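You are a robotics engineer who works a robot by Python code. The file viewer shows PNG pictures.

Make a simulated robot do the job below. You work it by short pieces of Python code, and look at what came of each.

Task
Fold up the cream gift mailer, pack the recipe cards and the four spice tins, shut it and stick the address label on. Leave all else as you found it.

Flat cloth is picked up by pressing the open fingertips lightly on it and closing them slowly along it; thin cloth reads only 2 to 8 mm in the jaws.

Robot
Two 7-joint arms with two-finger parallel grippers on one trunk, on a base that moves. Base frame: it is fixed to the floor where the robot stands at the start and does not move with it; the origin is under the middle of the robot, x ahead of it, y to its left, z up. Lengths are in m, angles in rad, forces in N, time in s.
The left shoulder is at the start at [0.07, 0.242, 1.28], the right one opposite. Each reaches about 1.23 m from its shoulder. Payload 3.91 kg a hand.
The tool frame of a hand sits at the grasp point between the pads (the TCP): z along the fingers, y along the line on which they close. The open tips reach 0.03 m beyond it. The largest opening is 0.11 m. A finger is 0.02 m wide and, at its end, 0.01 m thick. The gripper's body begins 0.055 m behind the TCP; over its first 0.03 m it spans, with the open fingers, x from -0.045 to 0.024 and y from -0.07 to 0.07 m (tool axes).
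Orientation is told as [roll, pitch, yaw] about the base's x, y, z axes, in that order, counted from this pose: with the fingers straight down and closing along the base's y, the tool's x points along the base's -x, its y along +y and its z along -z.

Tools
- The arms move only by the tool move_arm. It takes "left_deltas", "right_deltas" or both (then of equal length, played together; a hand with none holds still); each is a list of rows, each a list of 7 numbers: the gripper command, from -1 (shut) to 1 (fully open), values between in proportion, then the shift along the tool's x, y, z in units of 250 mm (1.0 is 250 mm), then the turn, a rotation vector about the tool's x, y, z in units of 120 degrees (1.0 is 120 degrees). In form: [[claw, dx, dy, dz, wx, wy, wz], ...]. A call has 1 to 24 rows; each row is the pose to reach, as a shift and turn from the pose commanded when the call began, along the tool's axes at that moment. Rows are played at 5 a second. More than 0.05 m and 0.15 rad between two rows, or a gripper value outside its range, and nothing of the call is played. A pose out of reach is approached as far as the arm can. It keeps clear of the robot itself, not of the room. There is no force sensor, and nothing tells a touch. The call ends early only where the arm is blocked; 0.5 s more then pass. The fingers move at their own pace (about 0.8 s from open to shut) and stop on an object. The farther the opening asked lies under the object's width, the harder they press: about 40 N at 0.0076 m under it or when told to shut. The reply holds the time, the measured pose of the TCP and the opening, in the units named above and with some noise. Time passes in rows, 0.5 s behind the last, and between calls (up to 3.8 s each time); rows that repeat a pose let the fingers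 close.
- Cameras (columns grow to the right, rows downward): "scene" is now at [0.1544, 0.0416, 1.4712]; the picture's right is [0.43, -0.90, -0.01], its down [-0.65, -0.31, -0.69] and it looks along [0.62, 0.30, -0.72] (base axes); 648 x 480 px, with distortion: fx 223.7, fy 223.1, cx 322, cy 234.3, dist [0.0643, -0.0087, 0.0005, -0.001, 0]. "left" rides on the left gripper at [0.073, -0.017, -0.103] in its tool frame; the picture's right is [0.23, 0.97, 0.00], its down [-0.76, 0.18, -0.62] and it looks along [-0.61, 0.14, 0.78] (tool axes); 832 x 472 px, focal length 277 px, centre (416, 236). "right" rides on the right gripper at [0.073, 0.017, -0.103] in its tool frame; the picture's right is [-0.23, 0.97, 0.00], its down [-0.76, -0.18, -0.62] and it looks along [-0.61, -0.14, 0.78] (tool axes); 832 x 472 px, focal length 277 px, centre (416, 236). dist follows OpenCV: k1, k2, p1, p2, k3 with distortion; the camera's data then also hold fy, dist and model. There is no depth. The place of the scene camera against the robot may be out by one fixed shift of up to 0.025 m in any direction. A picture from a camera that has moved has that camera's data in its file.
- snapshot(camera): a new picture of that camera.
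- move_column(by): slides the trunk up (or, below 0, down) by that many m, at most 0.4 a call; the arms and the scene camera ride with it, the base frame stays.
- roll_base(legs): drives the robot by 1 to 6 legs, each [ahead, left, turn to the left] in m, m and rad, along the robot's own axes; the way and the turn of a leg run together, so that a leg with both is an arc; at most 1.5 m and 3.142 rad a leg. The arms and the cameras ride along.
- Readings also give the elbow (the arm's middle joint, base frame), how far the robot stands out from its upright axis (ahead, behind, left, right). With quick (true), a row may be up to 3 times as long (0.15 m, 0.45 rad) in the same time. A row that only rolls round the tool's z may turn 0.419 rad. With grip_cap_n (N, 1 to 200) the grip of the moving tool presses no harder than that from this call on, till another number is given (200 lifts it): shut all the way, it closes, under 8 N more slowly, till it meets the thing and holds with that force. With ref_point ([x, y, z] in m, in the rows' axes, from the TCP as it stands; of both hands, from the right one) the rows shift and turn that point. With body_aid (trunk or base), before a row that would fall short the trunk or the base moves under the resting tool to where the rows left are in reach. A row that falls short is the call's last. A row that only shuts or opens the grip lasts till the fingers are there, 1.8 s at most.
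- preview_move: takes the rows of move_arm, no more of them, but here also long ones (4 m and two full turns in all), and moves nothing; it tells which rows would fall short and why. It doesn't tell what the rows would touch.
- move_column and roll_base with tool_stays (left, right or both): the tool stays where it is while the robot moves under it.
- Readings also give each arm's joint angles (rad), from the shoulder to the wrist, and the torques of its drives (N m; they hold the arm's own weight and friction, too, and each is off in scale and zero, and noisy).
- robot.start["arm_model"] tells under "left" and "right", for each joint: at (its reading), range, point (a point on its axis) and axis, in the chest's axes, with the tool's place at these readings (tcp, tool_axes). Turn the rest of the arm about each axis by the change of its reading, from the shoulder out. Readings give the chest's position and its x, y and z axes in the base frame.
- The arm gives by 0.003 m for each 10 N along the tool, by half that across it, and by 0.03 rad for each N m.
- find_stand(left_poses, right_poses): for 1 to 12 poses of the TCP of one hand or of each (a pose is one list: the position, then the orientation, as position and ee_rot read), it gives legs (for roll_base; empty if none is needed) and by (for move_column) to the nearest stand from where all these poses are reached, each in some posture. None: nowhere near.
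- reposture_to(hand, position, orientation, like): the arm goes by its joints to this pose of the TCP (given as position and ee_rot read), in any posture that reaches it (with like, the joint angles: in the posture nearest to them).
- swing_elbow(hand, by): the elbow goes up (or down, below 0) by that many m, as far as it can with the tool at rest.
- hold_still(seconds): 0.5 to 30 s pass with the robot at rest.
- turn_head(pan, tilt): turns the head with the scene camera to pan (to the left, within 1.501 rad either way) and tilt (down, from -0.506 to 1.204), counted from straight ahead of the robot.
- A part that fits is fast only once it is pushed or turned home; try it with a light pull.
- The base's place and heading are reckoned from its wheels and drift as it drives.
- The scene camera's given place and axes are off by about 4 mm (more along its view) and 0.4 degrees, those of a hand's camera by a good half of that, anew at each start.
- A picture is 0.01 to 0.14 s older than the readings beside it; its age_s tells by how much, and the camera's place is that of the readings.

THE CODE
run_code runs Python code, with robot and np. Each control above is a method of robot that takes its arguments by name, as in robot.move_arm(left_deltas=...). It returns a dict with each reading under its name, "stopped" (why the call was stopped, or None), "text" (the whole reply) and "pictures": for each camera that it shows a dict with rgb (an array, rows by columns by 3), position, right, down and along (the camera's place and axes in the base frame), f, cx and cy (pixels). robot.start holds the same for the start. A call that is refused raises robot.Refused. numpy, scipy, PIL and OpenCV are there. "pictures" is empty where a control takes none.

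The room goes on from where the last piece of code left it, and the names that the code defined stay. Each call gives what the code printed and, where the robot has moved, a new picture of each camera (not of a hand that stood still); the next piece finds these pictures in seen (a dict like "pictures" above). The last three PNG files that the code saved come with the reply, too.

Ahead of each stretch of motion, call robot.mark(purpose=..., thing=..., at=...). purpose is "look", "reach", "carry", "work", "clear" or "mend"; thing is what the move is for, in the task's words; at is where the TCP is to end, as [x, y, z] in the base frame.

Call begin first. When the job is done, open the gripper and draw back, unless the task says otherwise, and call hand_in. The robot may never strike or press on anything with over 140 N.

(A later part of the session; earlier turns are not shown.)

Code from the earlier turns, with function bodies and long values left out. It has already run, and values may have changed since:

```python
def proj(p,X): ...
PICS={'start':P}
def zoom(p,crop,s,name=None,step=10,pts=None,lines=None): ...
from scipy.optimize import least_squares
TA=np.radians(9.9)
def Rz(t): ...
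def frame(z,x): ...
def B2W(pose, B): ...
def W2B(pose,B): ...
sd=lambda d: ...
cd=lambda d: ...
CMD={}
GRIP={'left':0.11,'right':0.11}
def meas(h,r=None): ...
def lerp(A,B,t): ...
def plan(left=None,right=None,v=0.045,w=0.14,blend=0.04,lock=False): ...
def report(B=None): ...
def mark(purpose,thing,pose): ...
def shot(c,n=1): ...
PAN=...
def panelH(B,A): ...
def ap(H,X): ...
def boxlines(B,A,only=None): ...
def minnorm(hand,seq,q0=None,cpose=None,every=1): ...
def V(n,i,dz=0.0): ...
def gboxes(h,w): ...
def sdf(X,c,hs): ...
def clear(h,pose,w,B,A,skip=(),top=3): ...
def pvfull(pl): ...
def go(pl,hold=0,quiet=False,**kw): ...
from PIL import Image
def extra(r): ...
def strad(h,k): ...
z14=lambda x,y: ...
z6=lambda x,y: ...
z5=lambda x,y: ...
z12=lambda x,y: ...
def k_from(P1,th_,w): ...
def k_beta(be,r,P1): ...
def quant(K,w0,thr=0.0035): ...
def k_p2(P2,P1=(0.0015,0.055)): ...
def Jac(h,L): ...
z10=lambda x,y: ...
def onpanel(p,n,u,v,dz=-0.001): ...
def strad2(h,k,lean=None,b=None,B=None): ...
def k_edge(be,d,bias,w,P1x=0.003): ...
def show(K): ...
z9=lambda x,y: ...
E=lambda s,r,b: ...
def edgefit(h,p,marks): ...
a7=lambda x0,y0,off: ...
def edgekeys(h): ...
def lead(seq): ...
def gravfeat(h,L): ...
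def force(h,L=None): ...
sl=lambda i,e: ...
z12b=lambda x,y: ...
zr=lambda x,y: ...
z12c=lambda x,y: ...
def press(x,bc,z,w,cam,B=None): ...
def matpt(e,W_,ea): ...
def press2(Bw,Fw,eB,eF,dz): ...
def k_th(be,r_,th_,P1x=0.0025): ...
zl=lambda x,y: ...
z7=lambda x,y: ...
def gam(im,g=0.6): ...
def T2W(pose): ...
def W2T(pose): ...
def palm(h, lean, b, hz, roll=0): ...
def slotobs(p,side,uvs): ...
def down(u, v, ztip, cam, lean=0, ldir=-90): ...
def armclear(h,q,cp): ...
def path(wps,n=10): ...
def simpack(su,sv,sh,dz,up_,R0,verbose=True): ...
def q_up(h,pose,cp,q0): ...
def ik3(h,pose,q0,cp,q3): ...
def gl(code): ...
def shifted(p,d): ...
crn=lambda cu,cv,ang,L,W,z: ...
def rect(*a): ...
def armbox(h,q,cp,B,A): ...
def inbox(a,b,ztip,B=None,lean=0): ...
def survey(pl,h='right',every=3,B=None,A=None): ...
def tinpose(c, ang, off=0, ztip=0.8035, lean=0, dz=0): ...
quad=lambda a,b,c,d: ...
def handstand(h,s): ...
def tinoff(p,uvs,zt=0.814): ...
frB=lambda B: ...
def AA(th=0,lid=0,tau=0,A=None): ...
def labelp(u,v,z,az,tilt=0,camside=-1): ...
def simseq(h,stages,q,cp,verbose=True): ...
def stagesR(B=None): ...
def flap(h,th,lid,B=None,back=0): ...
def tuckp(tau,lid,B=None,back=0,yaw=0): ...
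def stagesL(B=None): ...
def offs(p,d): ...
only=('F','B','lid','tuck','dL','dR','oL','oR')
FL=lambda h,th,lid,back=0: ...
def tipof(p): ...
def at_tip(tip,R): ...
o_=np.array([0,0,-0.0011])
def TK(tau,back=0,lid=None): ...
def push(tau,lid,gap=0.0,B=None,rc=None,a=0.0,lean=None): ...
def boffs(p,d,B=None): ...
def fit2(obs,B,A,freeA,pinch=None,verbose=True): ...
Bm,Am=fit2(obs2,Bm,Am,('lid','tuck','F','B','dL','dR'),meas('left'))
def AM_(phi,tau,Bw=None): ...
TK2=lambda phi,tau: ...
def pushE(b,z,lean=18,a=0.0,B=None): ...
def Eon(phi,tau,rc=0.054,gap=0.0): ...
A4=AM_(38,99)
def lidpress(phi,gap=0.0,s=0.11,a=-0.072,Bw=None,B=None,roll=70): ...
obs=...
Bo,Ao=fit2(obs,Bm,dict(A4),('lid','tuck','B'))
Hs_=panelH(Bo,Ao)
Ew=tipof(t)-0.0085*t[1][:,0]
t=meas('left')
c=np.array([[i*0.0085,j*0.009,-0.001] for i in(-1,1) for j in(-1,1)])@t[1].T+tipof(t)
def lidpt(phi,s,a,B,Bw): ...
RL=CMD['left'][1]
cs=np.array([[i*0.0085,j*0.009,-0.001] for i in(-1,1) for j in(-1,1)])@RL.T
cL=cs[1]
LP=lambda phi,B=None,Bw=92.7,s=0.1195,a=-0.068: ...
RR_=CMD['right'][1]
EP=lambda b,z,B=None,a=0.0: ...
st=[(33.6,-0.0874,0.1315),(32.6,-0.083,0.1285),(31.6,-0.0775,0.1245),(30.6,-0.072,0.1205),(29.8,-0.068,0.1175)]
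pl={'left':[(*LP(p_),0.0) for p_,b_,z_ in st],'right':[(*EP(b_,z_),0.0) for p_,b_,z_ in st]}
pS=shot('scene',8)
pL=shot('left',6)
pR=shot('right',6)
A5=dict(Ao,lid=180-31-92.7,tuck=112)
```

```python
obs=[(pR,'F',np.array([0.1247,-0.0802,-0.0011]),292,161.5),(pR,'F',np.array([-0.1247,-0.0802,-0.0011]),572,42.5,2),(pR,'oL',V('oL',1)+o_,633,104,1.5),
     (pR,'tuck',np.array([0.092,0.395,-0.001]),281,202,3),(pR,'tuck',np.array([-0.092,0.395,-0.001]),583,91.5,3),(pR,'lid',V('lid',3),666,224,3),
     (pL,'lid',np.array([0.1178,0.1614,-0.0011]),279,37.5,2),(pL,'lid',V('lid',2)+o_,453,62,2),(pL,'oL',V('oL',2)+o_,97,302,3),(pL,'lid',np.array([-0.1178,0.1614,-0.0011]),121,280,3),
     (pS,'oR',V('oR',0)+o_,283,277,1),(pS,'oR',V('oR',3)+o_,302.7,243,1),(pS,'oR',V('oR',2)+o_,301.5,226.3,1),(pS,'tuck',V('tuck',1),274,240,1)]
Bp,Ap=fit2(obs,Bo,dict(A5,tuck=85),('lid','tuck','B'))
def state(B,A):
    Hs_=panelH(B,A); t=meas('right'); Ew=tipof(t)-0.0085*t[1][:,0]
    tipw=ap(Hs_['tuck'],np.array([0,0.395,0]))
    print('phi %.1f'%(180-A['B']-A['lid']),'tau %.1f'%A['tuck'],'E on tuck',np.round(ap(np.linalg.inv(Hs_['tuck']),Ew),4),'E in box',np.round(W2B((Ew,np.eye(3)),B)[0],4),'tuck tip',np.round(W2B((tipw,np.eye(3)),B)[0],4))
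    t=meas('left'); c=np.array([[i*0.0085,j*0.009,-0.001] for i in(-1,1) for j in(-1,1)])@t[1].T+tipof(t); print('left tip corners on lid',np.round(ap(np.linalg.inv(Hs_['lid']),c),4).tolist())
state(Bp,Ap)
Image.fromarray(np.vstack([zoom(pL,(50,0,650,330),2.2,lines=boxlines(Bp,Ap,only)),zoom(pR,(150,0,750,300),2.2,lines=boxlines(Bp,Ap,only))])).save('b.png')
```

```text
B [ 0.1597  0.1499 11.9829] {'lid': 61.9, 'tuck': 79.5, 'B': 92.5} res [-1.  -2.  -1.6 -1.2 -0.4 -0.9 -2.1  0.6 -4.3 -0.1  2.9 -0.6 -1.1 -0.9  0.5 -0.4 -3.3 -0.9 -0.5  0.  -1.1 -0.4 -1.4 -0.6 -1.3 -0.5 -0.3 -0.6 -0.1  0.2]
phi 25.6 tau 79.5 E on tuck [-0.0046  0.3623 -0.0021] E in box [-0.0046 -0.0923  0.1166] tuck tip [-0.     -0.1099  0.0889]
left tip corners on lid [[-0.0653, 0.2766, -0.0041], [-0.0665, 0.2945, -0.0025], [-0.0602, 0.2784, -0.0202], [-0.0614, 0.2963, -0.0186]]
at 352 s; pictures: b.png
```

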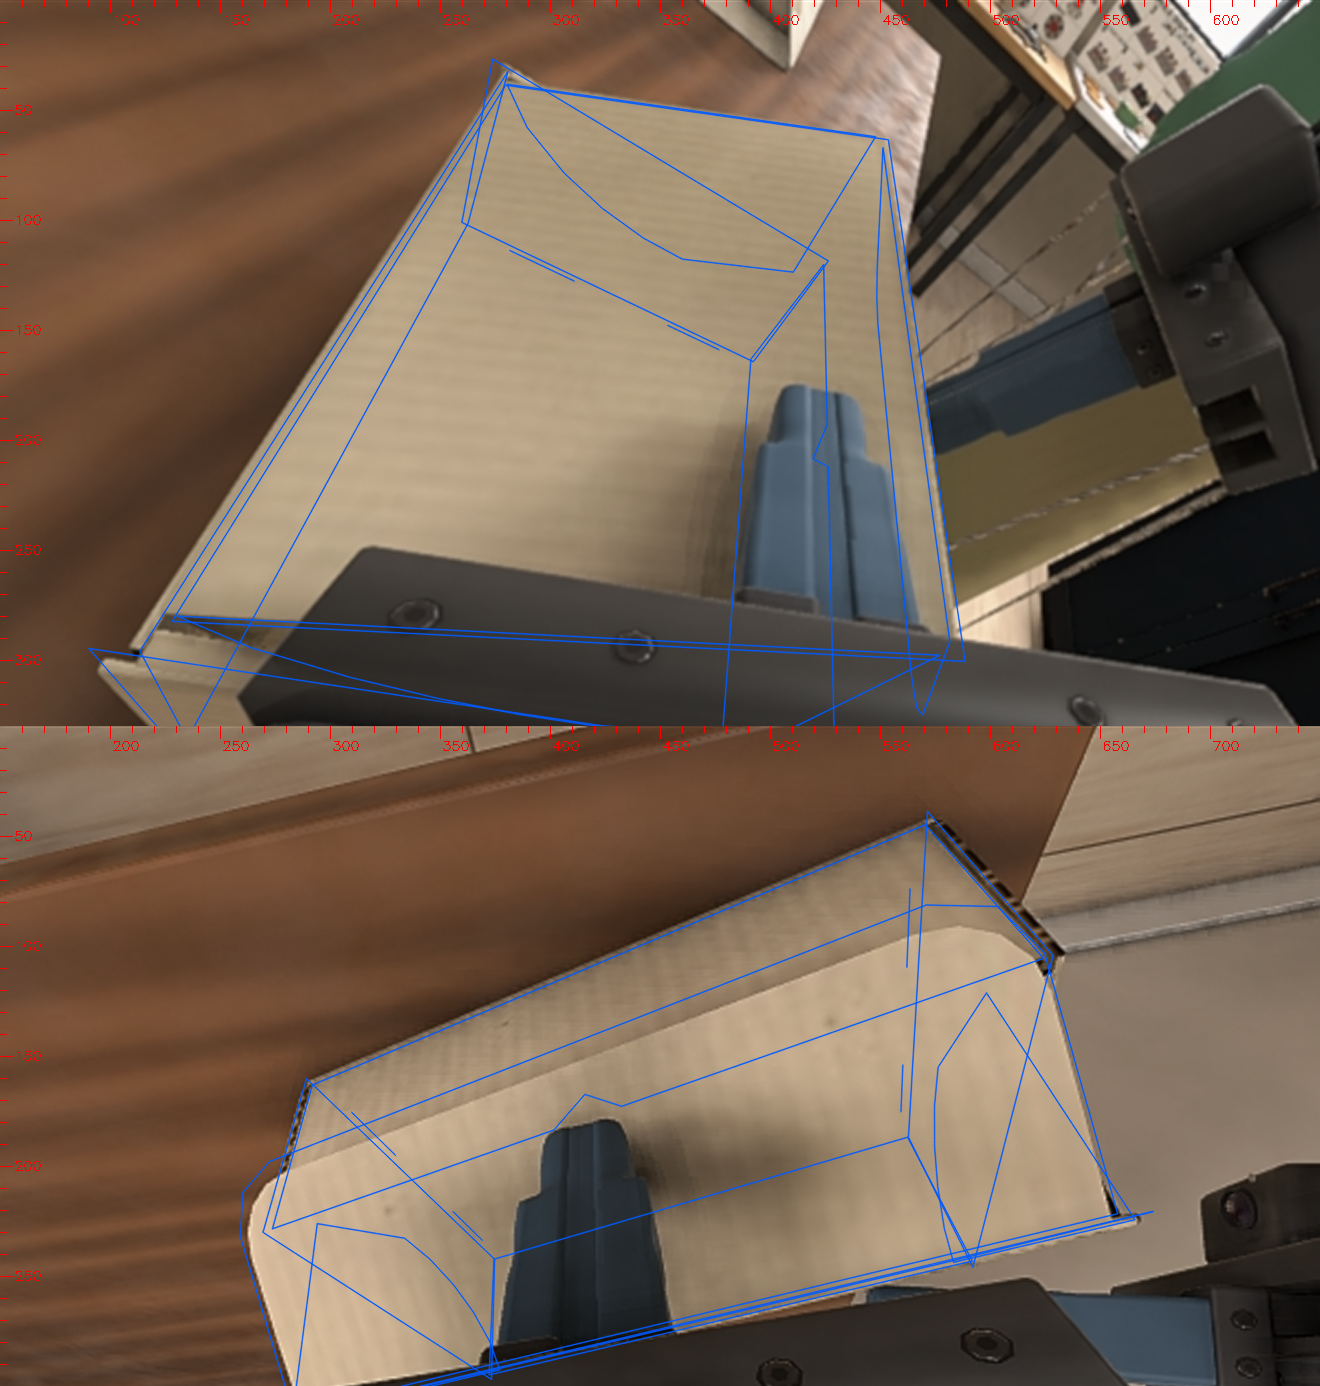

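```python
WS=0.09
def hinge(sig,B,gap=0.0,zt=0.064,psi=45,a=-0.008,dz=0.0):
    y=np.array([0,-cd(sig),sd(sig)]); z=cd(psi)*np.array([0,-sd(sig),-cd(sig)])+sd(psi)*np.array([1,0,0]); x=np.cross(y,z)
    if x[2]<0: x=-x
    R=frame(z,x); cs=np.array([[i*0.0085,0,-0.001] for i in(-1,1)])@R.T; c=cs[cs[:,1].argmin()]
    return B2W(at_tip(np.array([a,0.0796+gap,zt+dz])-c+y*WS/2,R),B)
def tipgap(pose,B,A):
    c=np.array([[i*0.0085,s_*(WS/2+j),-0.001] for i in(-1,1) for j in(0,0.009) for s_ in(-1,1)])@pose[1].T+tipof(pose)
    f=ap(np.linalg.inv(panelH(B,A)['lid']),c); f=f[f[:,1]>0.18]; k=f[:,2].argmax(); return np.round([f[k,0],f[k,1]-0.1614,-f[k,2]-0.0011],4)
Aphi=lambda phi,tau=110,Bw=92.5:dict(Ap,B=Bw,lid=180-phi-Bw,tuck=tau)
for sig in(28,32,36,40,44,48): print(sig,[tipgap(hinge(sig,Bp),Bp,Aphi(p_)).tolist() for p_ in(20,26,32)])
H1=hinge(45,Bp,0.015)
c=CMD['left']; nl=-panelH(Bp,Ap)['lid'][:3,2]
w1=(c[0]+0.022*nl,c[1],0.0); w2=(*hinge(45,Bp,0.022,dz=0.04),WS)
pl=plan(left=[w1,w2,(*H1,WS)],v=0.04,blend=0.02)
print(len(pl['left']),pvfull(pl)); minnorm('left',pl['left'],every=3)
print([clear('left',s[:2],s[2],Bp,Ap,top=1)[0] for s in pl['left']])
def handhand(sL,sR):
    G=gboxes('left',sL[2]); P_=np.concatenate([np.array([[i,j,k] for i in(-1,0,1) for j in(-1,0,1) for k in(-1,0,1)])*hs+c for c,hs in G.values()])@sL[1].T+sL[0]
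    X=(P_-sR[0])@sR[1]; G=gboxes('right',sR[2]); return round(float(min(sdf(X,*G[g]).min() for g in G)),3)
print([handhand(s,(*CMD['right'],0.0)) for s in pl['left']])
```

```text
28 [[-0.008, 0.0818, -0.0031], [-0.008, 0.0811, -0.0116], [-0.008, 0.0886, -0.0207]]
32 [[-0.008, 0.0807, 0.0031], [-0.008, 0.0807, -0.0053], [-0.008, 0.0798, -0.0137]]
36 [[-0.008, 0.0792, 0.0092], [-0.008, 0.0798, 0.0009], [-0.008, 0.0796, -0.0075]]
40 [[-0.008, 0.0772, 0.0152], [-0.008, 0.0785, 0.007], [-0.008, 0.0789, -0.0012]]
44 [[-0.008, 0.0749, 0.021], [-0.008, 0.0768, 0.0131], [-0.008, 0.0778, 0.005]]
48 [[-0.008, 0.0721, 0.0267], [-0.008, 0.0746, 0.019], [-0.008, 0.0763, 0.0111]]
7 every row is in reach
0 [ 1.45  0.99 -1.73  1.5  -0.32  1.47 -1.44] 0.000 [-0.07 -0.37  1.15]
3 [ 1.55  0.77 -1.84  1.34 -0.45  1.61 -1.17] 0.000 [-0.05 -0.25  1.18]
6 [ 1.54  0.64 -1.91  1.22 -0.51  1.69 -1.09] 0.000 [-0.02 -0.18  1.17]
[(21, 'lid', 'tip+'), (28, 'lid', 'tip-'), (29, 'lid', 'tip-'), (29, 'lid', 'tip-'), (26, 'B', 'tip-'), (18, 'B', 'tip-'), (14, 'B', 'tip-')]
[0.069, 0.076, 0.086, 0.097, 0.111, 0.118, 0.112]
at 352 s; pictures: scene
```

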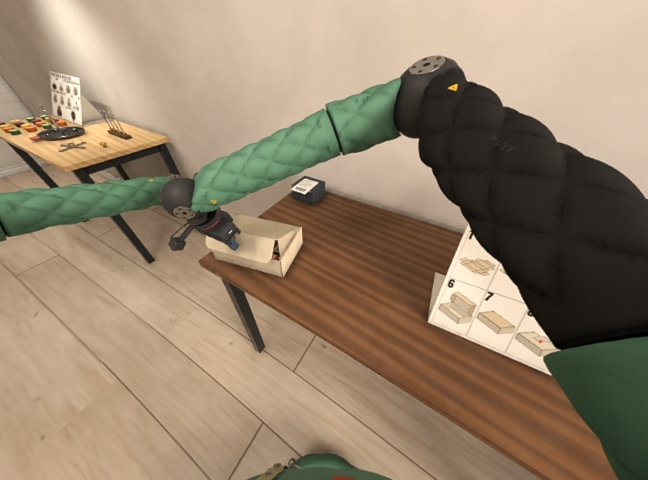

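```python
import inspect
ps=shot('scene',3); pL=shot('left',2); pR=shot('right',2)
c=proj(ps,B2W((np.array([0,0,0.08]),np.eye(3)),Bp)[0]); print(c)
zoom(ps,(int(c[0])-110,int(c[1])-90,int(c[0])+110,int(c[1])+80),4.5,'/tmp/a.png',lines=boxlines(Bp,Ap,['lid','tuck','F','oL','oR']))
Image.fromarray(gam(pL['rgb'])).save('/tmp/b.png'); Image.fromarray(gam(pR['rgb'])).save('/tmp/c.png')
report()
```

```text
[255.2774 233.5591]
left tcp(table) [0.076  0.106  0.9529] err mm [ 0.8 -1.1 -0.7] deg [-0.3  0.1  0.4] grip 0.0 q [ 1.43  1.03 -1.73  1.55 -0.32  1.44 -1.47] tau [40.24, 5.97, 25.07, 5.08, 1.15, 0.62, -0.33] elbow [-0.07 -0.39  1.16]
right tcp(table) [0.1751 0.0413 0.9435] err mm [ 0.7 -1.8 -0.9] deg [-0.1  0.1  0.2] grip 0.0 q [ 1.78 -0.05 -1.9   1.75 -1.68  1.4  -0.86] tau [46.92, 4.67, 18.06, -3.59, -0.47, 0.48, -0.32] elbow [0.57 0.24 1.31]
clock 352.2 chest z 1.2031
at 352 s; pictures: a.png, b.png, c.png
```

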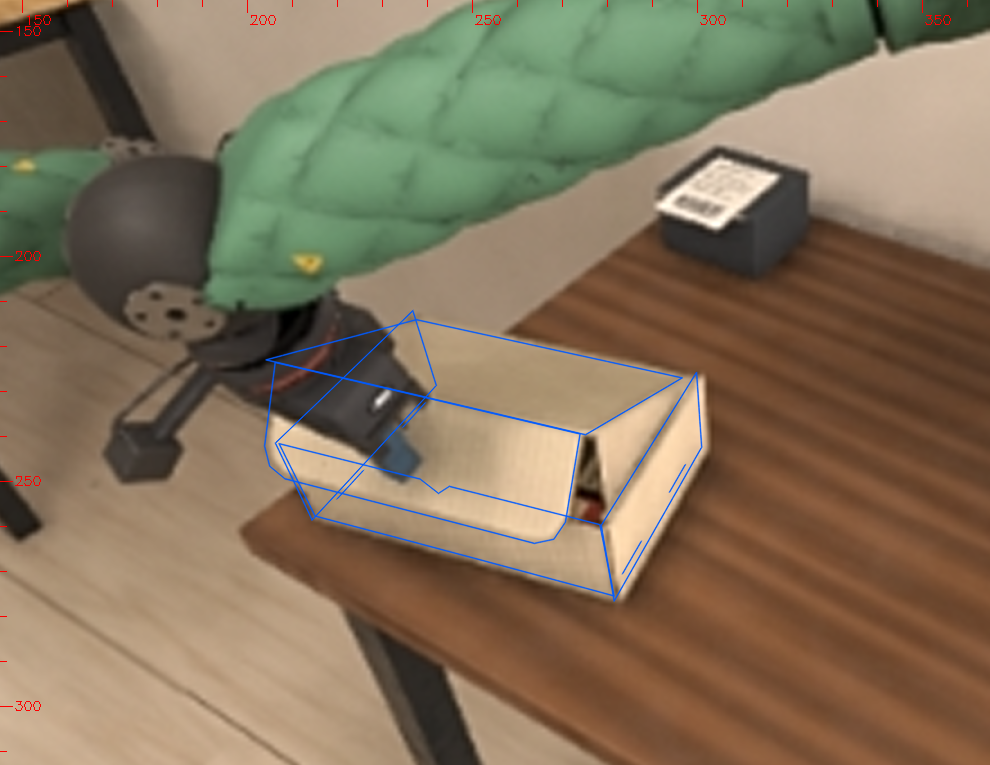

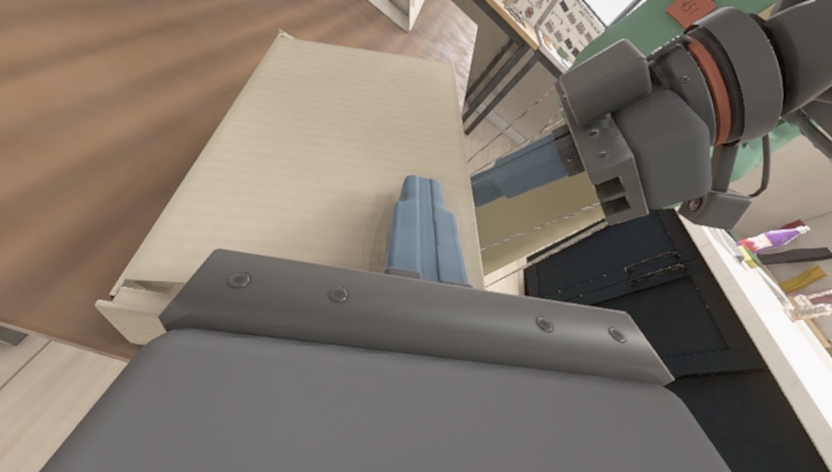

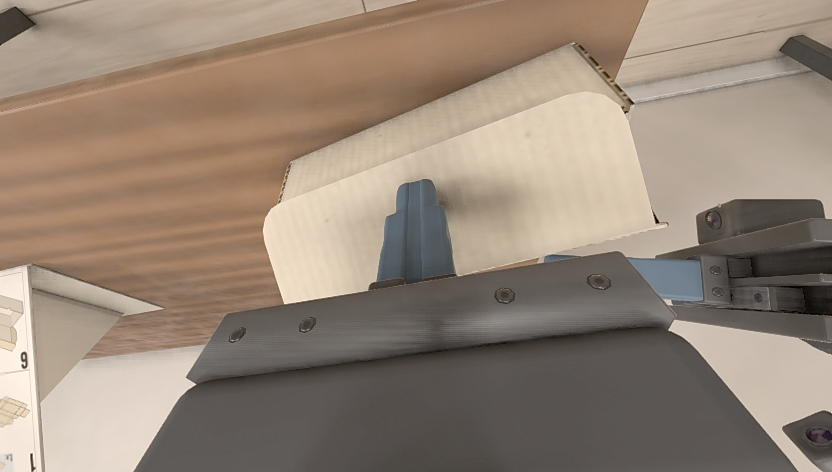

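```python
for s in pl['left']:
    t=W2B((tipof(s),np.eye(3)),Bp)[0]
    print(np.round(t,3),round(s[2],3),[clear('left',s[:2],s[2],Bp,Aphi(ph,79),top=1) for ph in(25.6,32,40,50)],handhand(s,(*CMD['right'],0)))
print(pvfull(pl)); print(force('left'),force('right')); state(Bp,Ap)
```

```text
[-0.06  -0.017  0.161] 0.004 [[(21, 'lid', 'tip+')], [(6, 'lid', 'tip+')], [(-4, 'lid', 'fin+')], [(-9, 'lid', 'fin-')]] 0.069
[-0.047  0.004  0.158] 0.022 [[(28, 'lid', 'tip-')], [(15, 'lid', 'tip+')], [(-1, 'lid', 'tip+')], [(-9, 'lid', 'fin+')]] 0.076
[-0.034  0.023  0.152] 0.041 [[(29, 'lid', 'tip-')], [(23, 'lid', 'tip+')], [(7, 'lid', 'tip+')], [(-6, 'lid', 'tip+')]] 0.086
[-0.021  0.042  0.147] 0.06 [[(29, 'lid', 'tip-')], [(26, 'lid', 'tip-')], [(18, 'lid', 'tip+')], [(-1, 'lid', 'tip+')]] 0.097
[-0.009  0.062  0.142] 0.078 [[(26, 'B', 'tip-')], [(26, 'B', 'tip-')], [(26, 'B', 'tip-')], [(12, 'lid', 'tip+')]] 0.111
[-0.001  0.069  0.114] 0.09 [[(18, 'B', 'tip-')], [(18, 'B', 'tip-')], [(17, 'lid', 'tip+')], [(3, 'lid', 'tip+')]] 0.118
[-0.001  0.067  0.1  ] 0.09 [[(14, 'B', 'tip-')], [(13, 'lid', 'tip+')], [(4, 'lid', 'tip+')], [(-4, 'lid', 'tip+')]] 0.112
every row is in reach
[-0.7  0.7  1.3] [ 0.3 -0.9 -1.4]
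phi 25.6 tau 79.5 E on tuck [-0.0046  0.3623 -0.0021] E in box [-0.0046 -0.0923  0.1166] tuck tip [-0.     -0.1099  0.0889]
left tip corners on lid [[-0.0653, 0.2766, -0.0041], [-0.0665, 0.2945, -0.0025], [-0.0602, 0.2784, -0.0202], [-0.0614, 0.2963, -0.0186]]
at 352 s; pictures: scene
```

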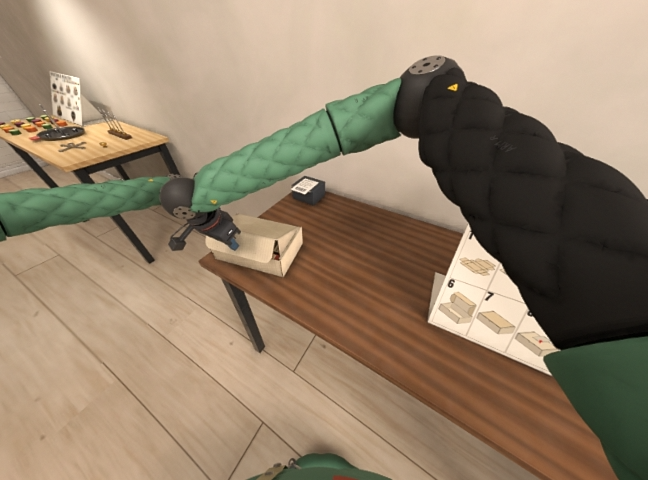

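```python
mark('reach','mailer lid and back wall',H1)
r=go(pl)
print(force('left'),force('right'))
ps=shot('scene',3); pL=shot('left',2); pR=shot('right',2); PICS['g0']=dict(scene=ps,left=pL,right=pR)
c=proj(ps,B2W((np.array([0,0,0.08]),np.eye(3)),Bp)[0])
zoom(ps,(int(c[0])-110,int(c[1])-90,int(c[0])+110,int(c[1])+80),4.5,'/tmp/a.png',lines=boxlines(Bp,Ap,['lid','tuck','F','oL','oR']))
zoom(pL,(0,0,832,472),1.5,'/tmp/b.png',lines=boxlines(Bp,Ap,['lid','B','oL','oR']))
zoom(pR,(200,0,720,340),2.2,'/tmp/c.png',lines=boxlines(Bp,Ap,['tuck','F']))
```

```text
left tcp(table) [0.1222 0.2248 0.9144] err mm [ 1.5 -0.2 -1.2] deg [-0.  -0.2 -0. ] grip 0.0896 q [ 1.55  0.66 -1.91  1.26 -0.52  1.66 -1.08] tau [54.0, 0.75, 23.81, 3.02, 1.46, 0.56, -0.35] elbow [-0.02 -0.19  1.18]
right tcp(table) [0.174  0.0427 0.9442] err mm [-0.4 -0.4 -0.2] deg [0.2 0.2 0.1] grip 0.0 q [ 1.79 -0.05 -1.91  1.75 -1.68  1.39 -0.85] tau [46.46, 4.59, 17.37, -2.79, -0.35, 0.39, -0.32] elbow [0.57 0.24 1.31]
clock 354.1 chest z 1.208
[-3.   1.5  1. ] [-0.8 -0.4 -0.5]
at 354 s; pictures: scene, left, a.png, b.png, c.png
```

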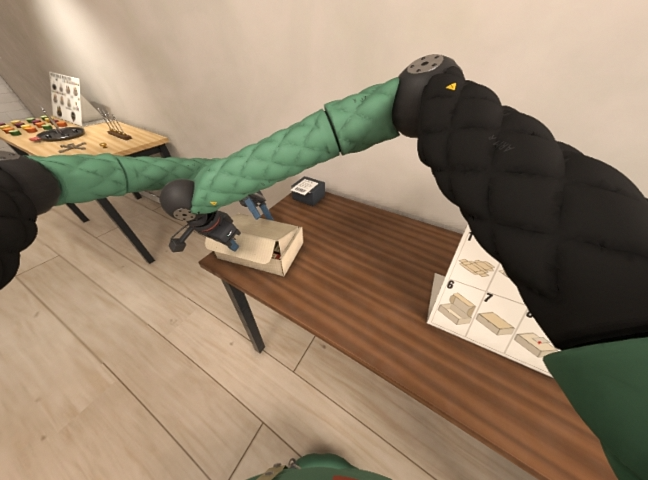

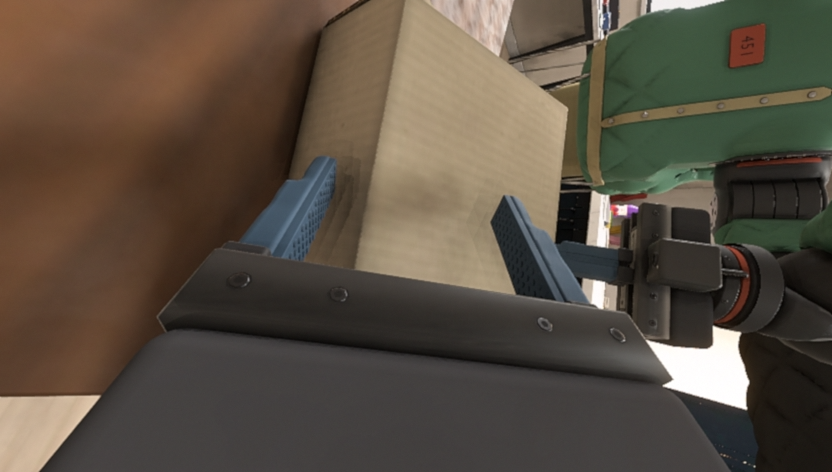

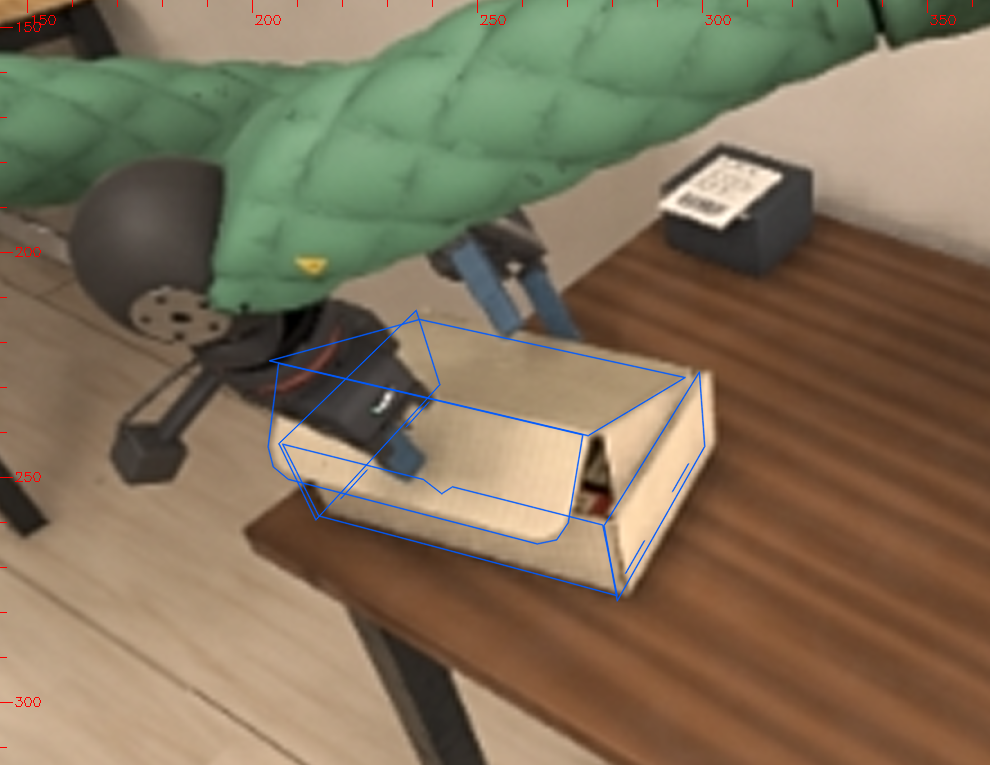

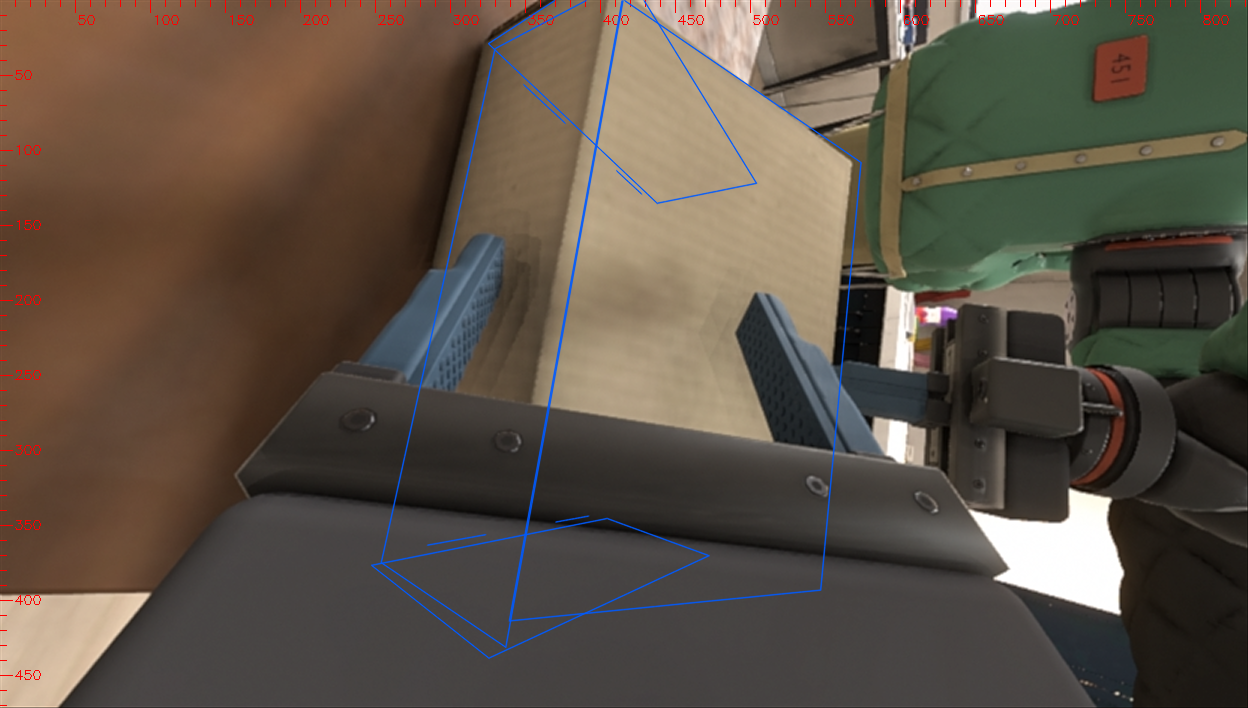

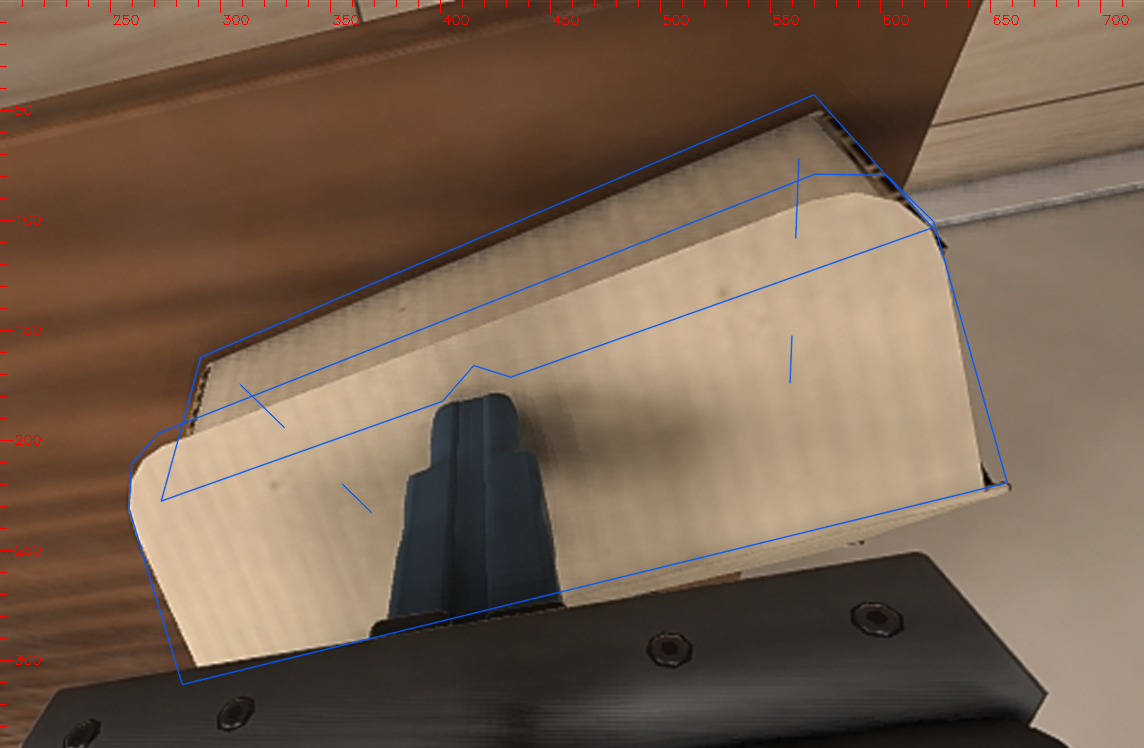

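```python
for n in('F','B','lid','tuck','oL','oR','dL','dR'): print(n,np.round(PAN[n][3][:,:2],4).tolist())
def fit3(pts,lns,B,A,freeA,E=None,verbose=True):
    def mk(x):
        B_=(B[0]+x[0]*1e-3,B[1]+x[1]*1e-3,B[2]+x[2]*0.3,0,0,0); A_=dict(A)
        for i,n in enumerate(freeA): A_[n]=A.get(n,0)+x[3+i]
        return B_,A_
    def f(x):
        B_,A_=mk(x); Hs=panelH(B_,A_); o=[]
        for ob in pts: o+=list((proj(ob[0],ap(Hs[ob[1]],np.array(ob[2])))-ob[3:5])/(ob[5] if len(ob)>5 else 1))
        for ob in lns:
            p,n,P0,P1,uvs=ob[:5]; a_=proj(p,ap(Hs[n],np.array(P0))); b_=proj(p,ap(Hs[n],np.array(P1))); d=(b_-a_)/np.linalg.norm(b_-a_)
            for uv in uvs: e=np.array(uv)-a_; o.append((d[0]*e[1]-d[1]*e[0])/(ob[5] if len(ob)>5 else 1))
        if E is not None: o.append((ap(np.linalg.inv(Hs['tuck']),E)[2]+0.0015)/0.001)
        return np.r_[o,x*0.02]
    s=least_squares(f,np.zeros(3+len(freeA))); B_,A_=mk(s.x)
    if verbose: print('B',np.round(B_[:3],4),{k:round(float(A_[k]),1) for k in freeA},'res',np.round(s.fun[:-(3+len(freeA))],1))
    return B_,A_
def Eright():
    t=meas('right'); return tipof(t)-0.0085*t[1][:,0]
```

```text
F [[-0.1247, -0.0832], [0.1247, -0.0832], [0.1247, -0.1614], [0.0114, -0.1614], [0.0, -0.1505], [-0.0114, -0.1614], [-0.1247, -0.1614]]
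B [[-0.1247, 0.0832], [0.1247, 0.0832], [0.1247, 0.1634], [-0.1247, 0.1634]]
lid [[-0.1178, 0.1634], [0.1178, 0.1634], [0.1178, 0.3227], [-0.1178, 0.3227]]
tuck [[-0.1129, 0.3227], [0.1129, 0.3227], [0.1129, 0.3812], [0.1069, 0.394], [0.094, 0.4], [-0.094, 0.4], [-0.1069, 0.394], [-0.1129, 0.3812]]
oL [[-0.1267, -0.0832], [-0.2089, -0.0832], [-0.2089, 0.0832], [-0.1267, 0.0832]]
oR [[0.1267, -0.0832], [0.2089, -0.0832], [0.2089, 0.0832], [0.1267, 0.0832]]
dL [[-0.1178, 0.1643], [-0.1337, 0.1683], [-0.1515, 0.1802], [-0.1663, 0.195], [-0.1792, 0.2128], [-0.1885, 0.2317], [-0.1885, 0.2891], [-0.1178, 0.3168]]
dR [[0.1178, 0.1643], [0.1337, 0.1683], [0.1515, 0.1802], [0.1663, 0.195], [0.1792, 0.2128], [0.1885, 0.2317], [0.1885, 0.2891], [0.1178, 0.3168]]
at 354 s; pictures: none, as the robot has not moved
```

```python
print({n:np.round(PAN[n][1],4).tolist() for n in('F','B','lid','tuck')})
pts=[(pR,'F',[0.1247,-0.0812,0],294.5,165.9,1.5),(pR,'F',[-0.1247,-0.0812,0],573.6,50,1.5),(pR,'lid',[-0.1178,0.3208,0],659,221.4,1.5),
     (pL,'lid',[0.1178,0.3208,0],568,108.7,1.5),(pL,'B',[0.1247,0.0812,0],324.7,28,2)]
lns=[(pR,'tuck',[-0.09,0.395,0],[0.09,0.395,0],[(200+200/2.2,433/2.2),(200+800/2.2,202/2.2)],1.5),
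     (pL,'B',[-0.05,0.1614,-0.001],[0.1,0.1614,-0.001],[(540/1.5,400/1.5),(607/1.5,5/1.5)],2)]
Bq,Aq=fit3(pts,lns,Bp,Ap,['lid','tuck','B'],E=Eright())
state(Bq,Aq)
print(tipgap(meas('left'),Bq,Aq)); print(clear('left',meas('left'),0.09,Bq,Aq))
zoom(pL,(200,0,700,330),2.2,'/tmp/b.png',lines=boxlines(Bq,Aq,['lid','B']))
```

```text
{'F': [0.0, -0.0812, 0.0], 'B': [0.0, 0.0812, 0.0], 'lid': [0.0, 0.1614, 0.0], 'tuck': [0.0, 0.3208, 0.0]}
B [ 0.1597  0.1553 11.3369] {'lid': 62.9, 'tuck': 73.0, 'B': 92.8} res [-0.6 -1.9 -3.8  0.   3.3 -0.6  0.5 -1.9 -0.6 -1.1 -1.7 -0.1  3.2 -0.2 -0.7]
phi 24.3 tau 73.0 E on tuck [-0.0054  0.3605 -0.0022] E in box [-0.0054 -0.0959  0.1173] tuck tip [-0.     -0.117   0.0899]
left tip corners on lid [[-0.0084, 0.1774, -0.0018], [-0.0083, 0.1943, -0.0082], [0.0035, 0.1731, -0.0131], [0.0037, 0.1899, -0.0195]]
[-0.008   0.0665  0.0198]
[(9, 'B', 'tip-'), (19, 'lid', 'tip+'), (39, 'oL', 'block')]
at 354 s; pictures: b.png
```

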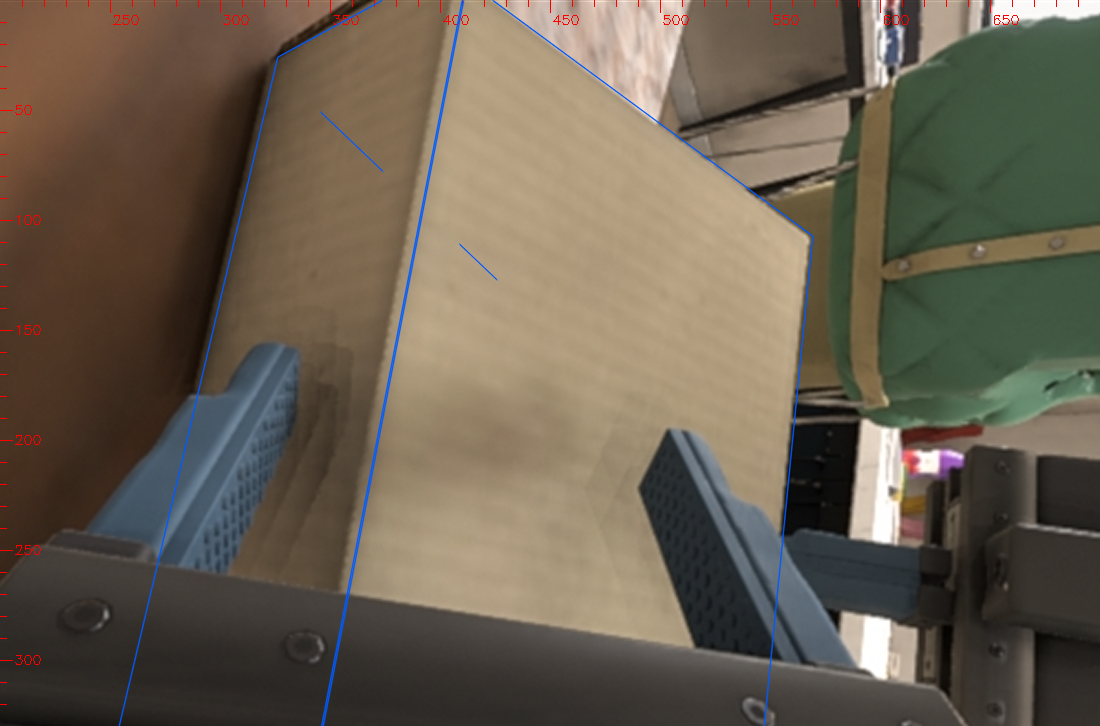

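```python
Bp,Ap=Bq,Aq
H2=hinge(41,Bp,0.0010)
print('tipgap at phi32',tipgap(H2,Bp,Aphi(32)), 'at 30',tipgap(H2,Bp,Aphi(30)))
E1=EP(-0.090,0.122,Bp,a=-0.005); E2=EP(-0.078,0.126,Bp,a=-0.005); E3=EP(-0.062,0.126,Bp,a=-0.005)
rs=[lerp(CMD['right'],E1,0.4),E1,lerp(E1,E2,0.5),E2,lerp(E2,E3,0.55),E3]
ls=[lerp(CMD['left'],H2,0.6),H2,H2,H2,H2,H2]
pl={'left':[(*x[:2],WS) for x in ls],'right':[(*x[:2],0.0) for x in rs]}
print(GRIP)
for s in pl['right']: print(np.round(W2B((tipof(s)-0.0085*s[1][:,0],np.eye(3)),Bp)[0],4))
print(clear('right',E3,0,Bp,Aphi(32,112),top=4),handhand(pl['left'][-1],pl['right'][-1]))
print(pvfull(pl))
```

```text
tipgap at phi32 [-0.008   0.0778  0.0009] at 30 [-0.008   0.0777  0.0036]
{'left': np.float64(0.09), 'right': 0.0}
[-0.0049 -0.0934  0.1193]
[-0.005 -0.09   0.122]
[-0.005 -0.084  0.124]
[-0.005 -0.078  0.126]
[-0.005  -0.0692  0.126 ]
[-0.005 -0.062  0.126]
[(-3, 'tuck', 'tip+'), (9, 'lid', 'fin+'), (39, 'F', 'tip+'), (68, 'dL', 'body')] 0.064
every row is in reach
at 354 s; pictures: scene
```

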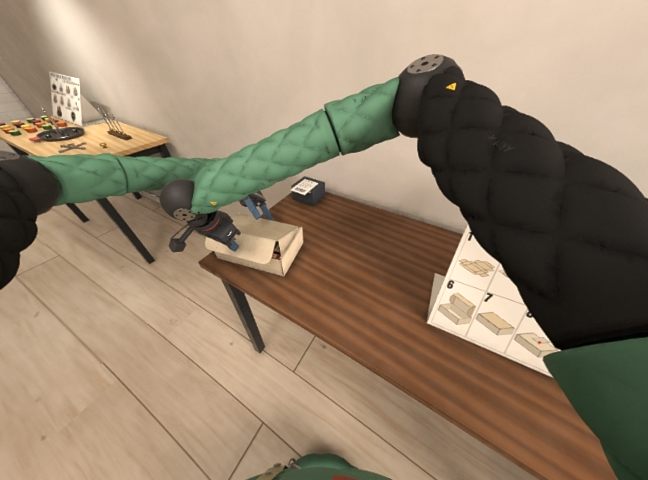

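```python
mark('work','mailer tuck flap',E3)
r=go({h:s[:4] for h,s in pl.items()})
print(force('left'),force('right'))
ps=shot('scene',3); pL=shot('left',2); pR=shot('right',2); PICS['g1']=dict(scene=ps,left=pL,right=pR)
Ag=Aphi(31,93,92.8)
c=proj(ps,B2W((np.array([0,0,0.08]),np.eye(3)),Bp)[0])
zoom(ps,(int(c[0])-110,int(c[1])-90,int(c[0])+110,int(c[1])+80),4.5,'/tmp/a.png',lines=boxlines(Bp,Ag,['lid','tuck','F','oL','oR']))
zoom(pL,(200,0,700,330),2.2,'/tmp/b.png',lines=boxlines(Bp,Ag,['lid','B']))
zoom(pR,(200,0,720,340),2.2,'/tmp/c.png',lines=boxlines(Bp,Ag,['tuck','F']))
```

```text
left tcp(table) [0.1255 0.2155 0.9136] err mm [ 0.4  1.9 -0.9] deg [0.2 0.1 0.1] grip 0.0905 q [ 1.55  0.7  -1.9   1.33 -0.56  1.61 -1.12] tau [49.75, 1.7, 21.71, 3.02, 1.56, 1.53, -0.35] elbow [-0.02 -0.21  1.19]
right tcp(table) [0.1711 0.0594 0.9538] err mm [ 0.4 -1.1  0.9] deg [-0.1 -0.   0.2] grip 0.0 q [ 1.79 -0.04 -1.91  1.73 -1.66  1.39 -0.89] tau [48.42, 6.38, 16.01, -4.21, -1.11, 0.83, -0.15] elbow [0.58 0.24 1.31]
clock 355.4 chest z 1.2079
[-2.  5.  3.] [-0.8 -3.5 -0.3]
at 355 s; pictures: scene, right, left, a.png, b.png, c.png
```

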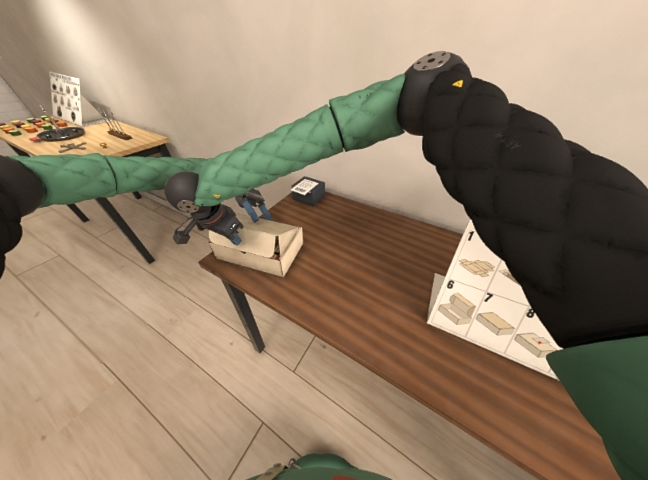

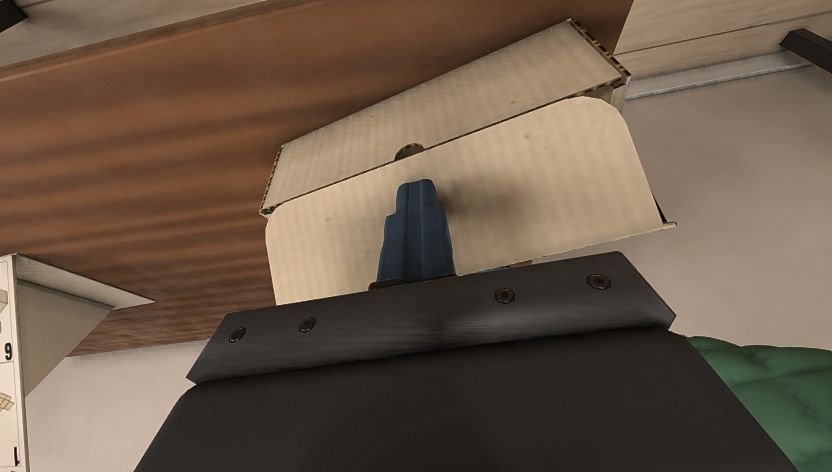

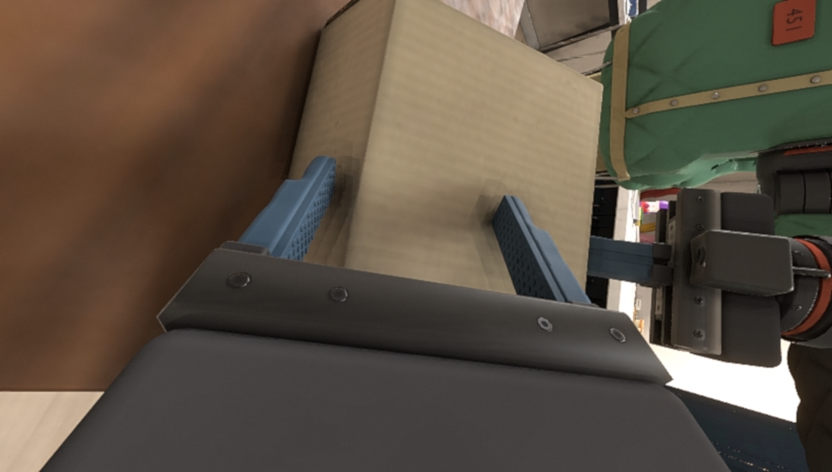

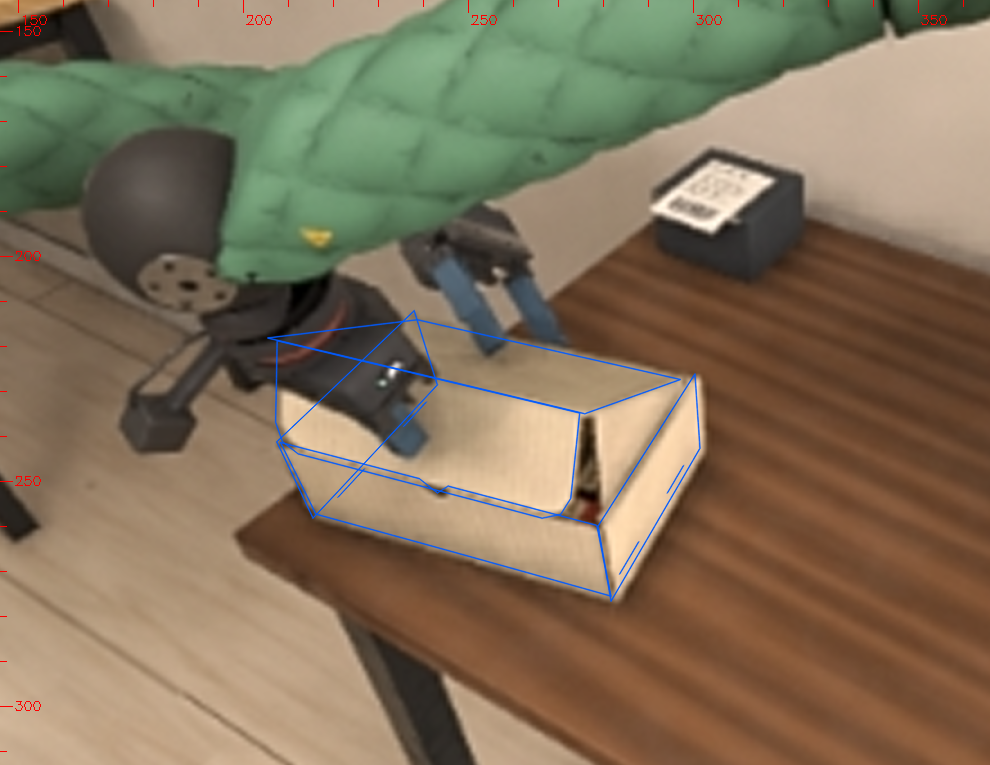

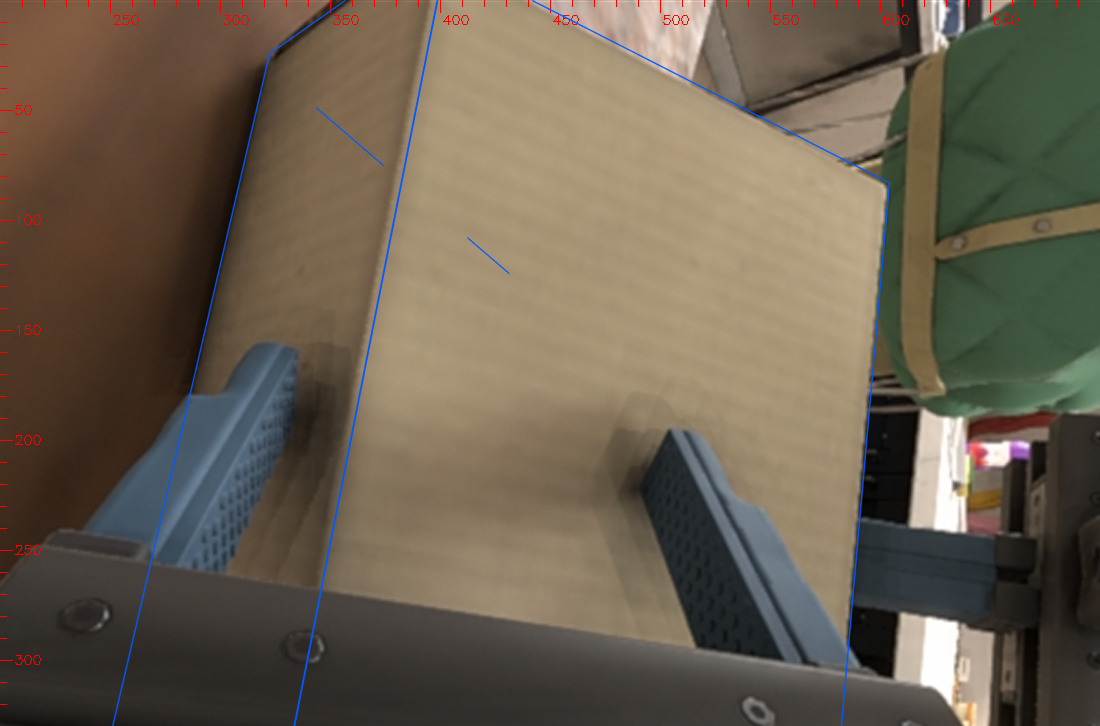

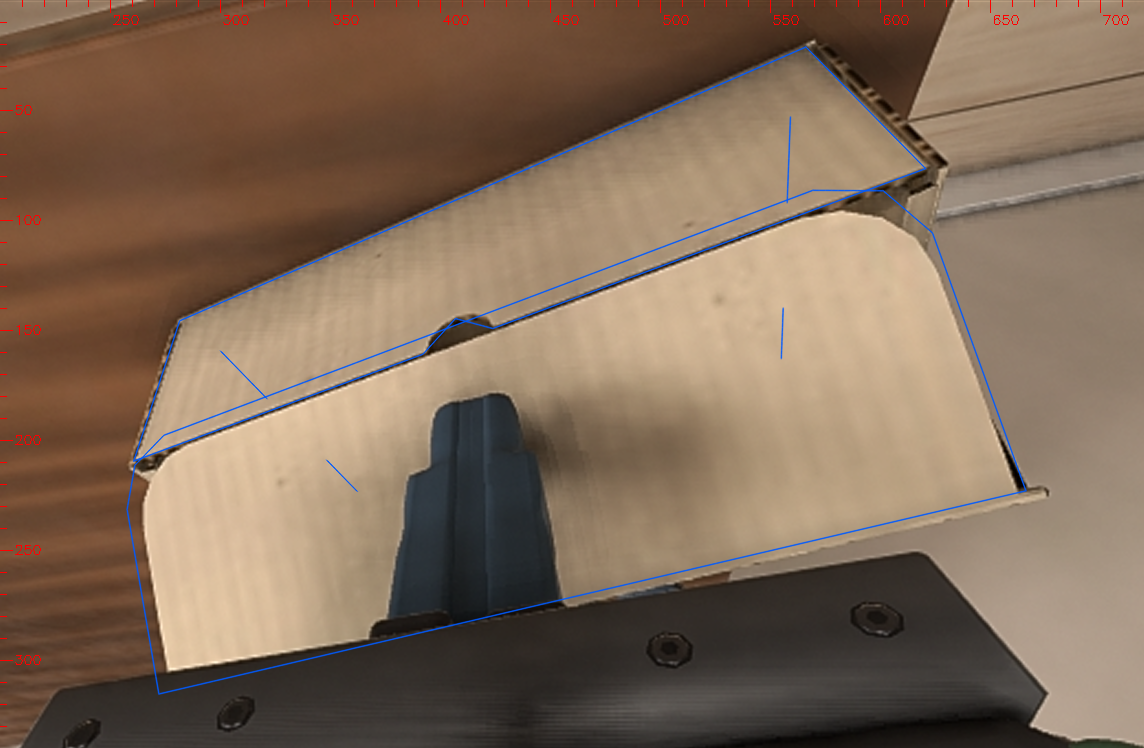

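```python
r=go({'right':pl['right'][4:]})
print(force('left'),force('right'))
ps=shot('scene',3); pL=shot('left',2); pR=shot('right',2); PICS['g2']=dict(scene=ps,left=pL,right=pR)
Ag=Aphi(32,113,92.8)
zoom(ps,(int(c[0])-110,int(c[1])-90,int(c[0])+110,int(c[1])+80),4.5,'/tmp/a.png')
zoom(pL,(200,0,700,330),2.2,'/tmp/b.png',lines=boxlines(Bp,Ag,['lid','B']))
zoom(pR,(200,0,720,340),2.2,'/tmp/c.png',lines=boxlines(Bp,Ag,['tuck','F']))
```

```text
left tcp(table) [0.1243 0.2156 0.9148] err mm [-0.8  1.9  0.3] deg [-0.1 -0.   0.2] grip 0.09 q [ 1.55  0.69 -1.9   1.32 -0.56  1.62 -1.11] tau [47.49, 2.17, 19.43, 4.84, 0.83, 1.26, -0.38] elbow [-0.03 -0.21  1.19]
right tcp(table) [0.1678 0.075  0.9515] err mm [ 0.2 -1.2 -1.4] deg [-0.1  0.   0.1] grip 0.0 q [ 1.79 -0.03 -1.91  1.71 -1.67  1.39 -0.92] tau [48.26, 6.67, 16.3, -4.61, -1.28, 0.66, -0.21] elbow [0.58 0.25 1.31]
clock 356.1 chest z 1.208
[-4.   7.9  6.4] [ 0.  -4.1  0.3]
at 356 s; pictures: scene, right, a.png, b.png, c.png
```

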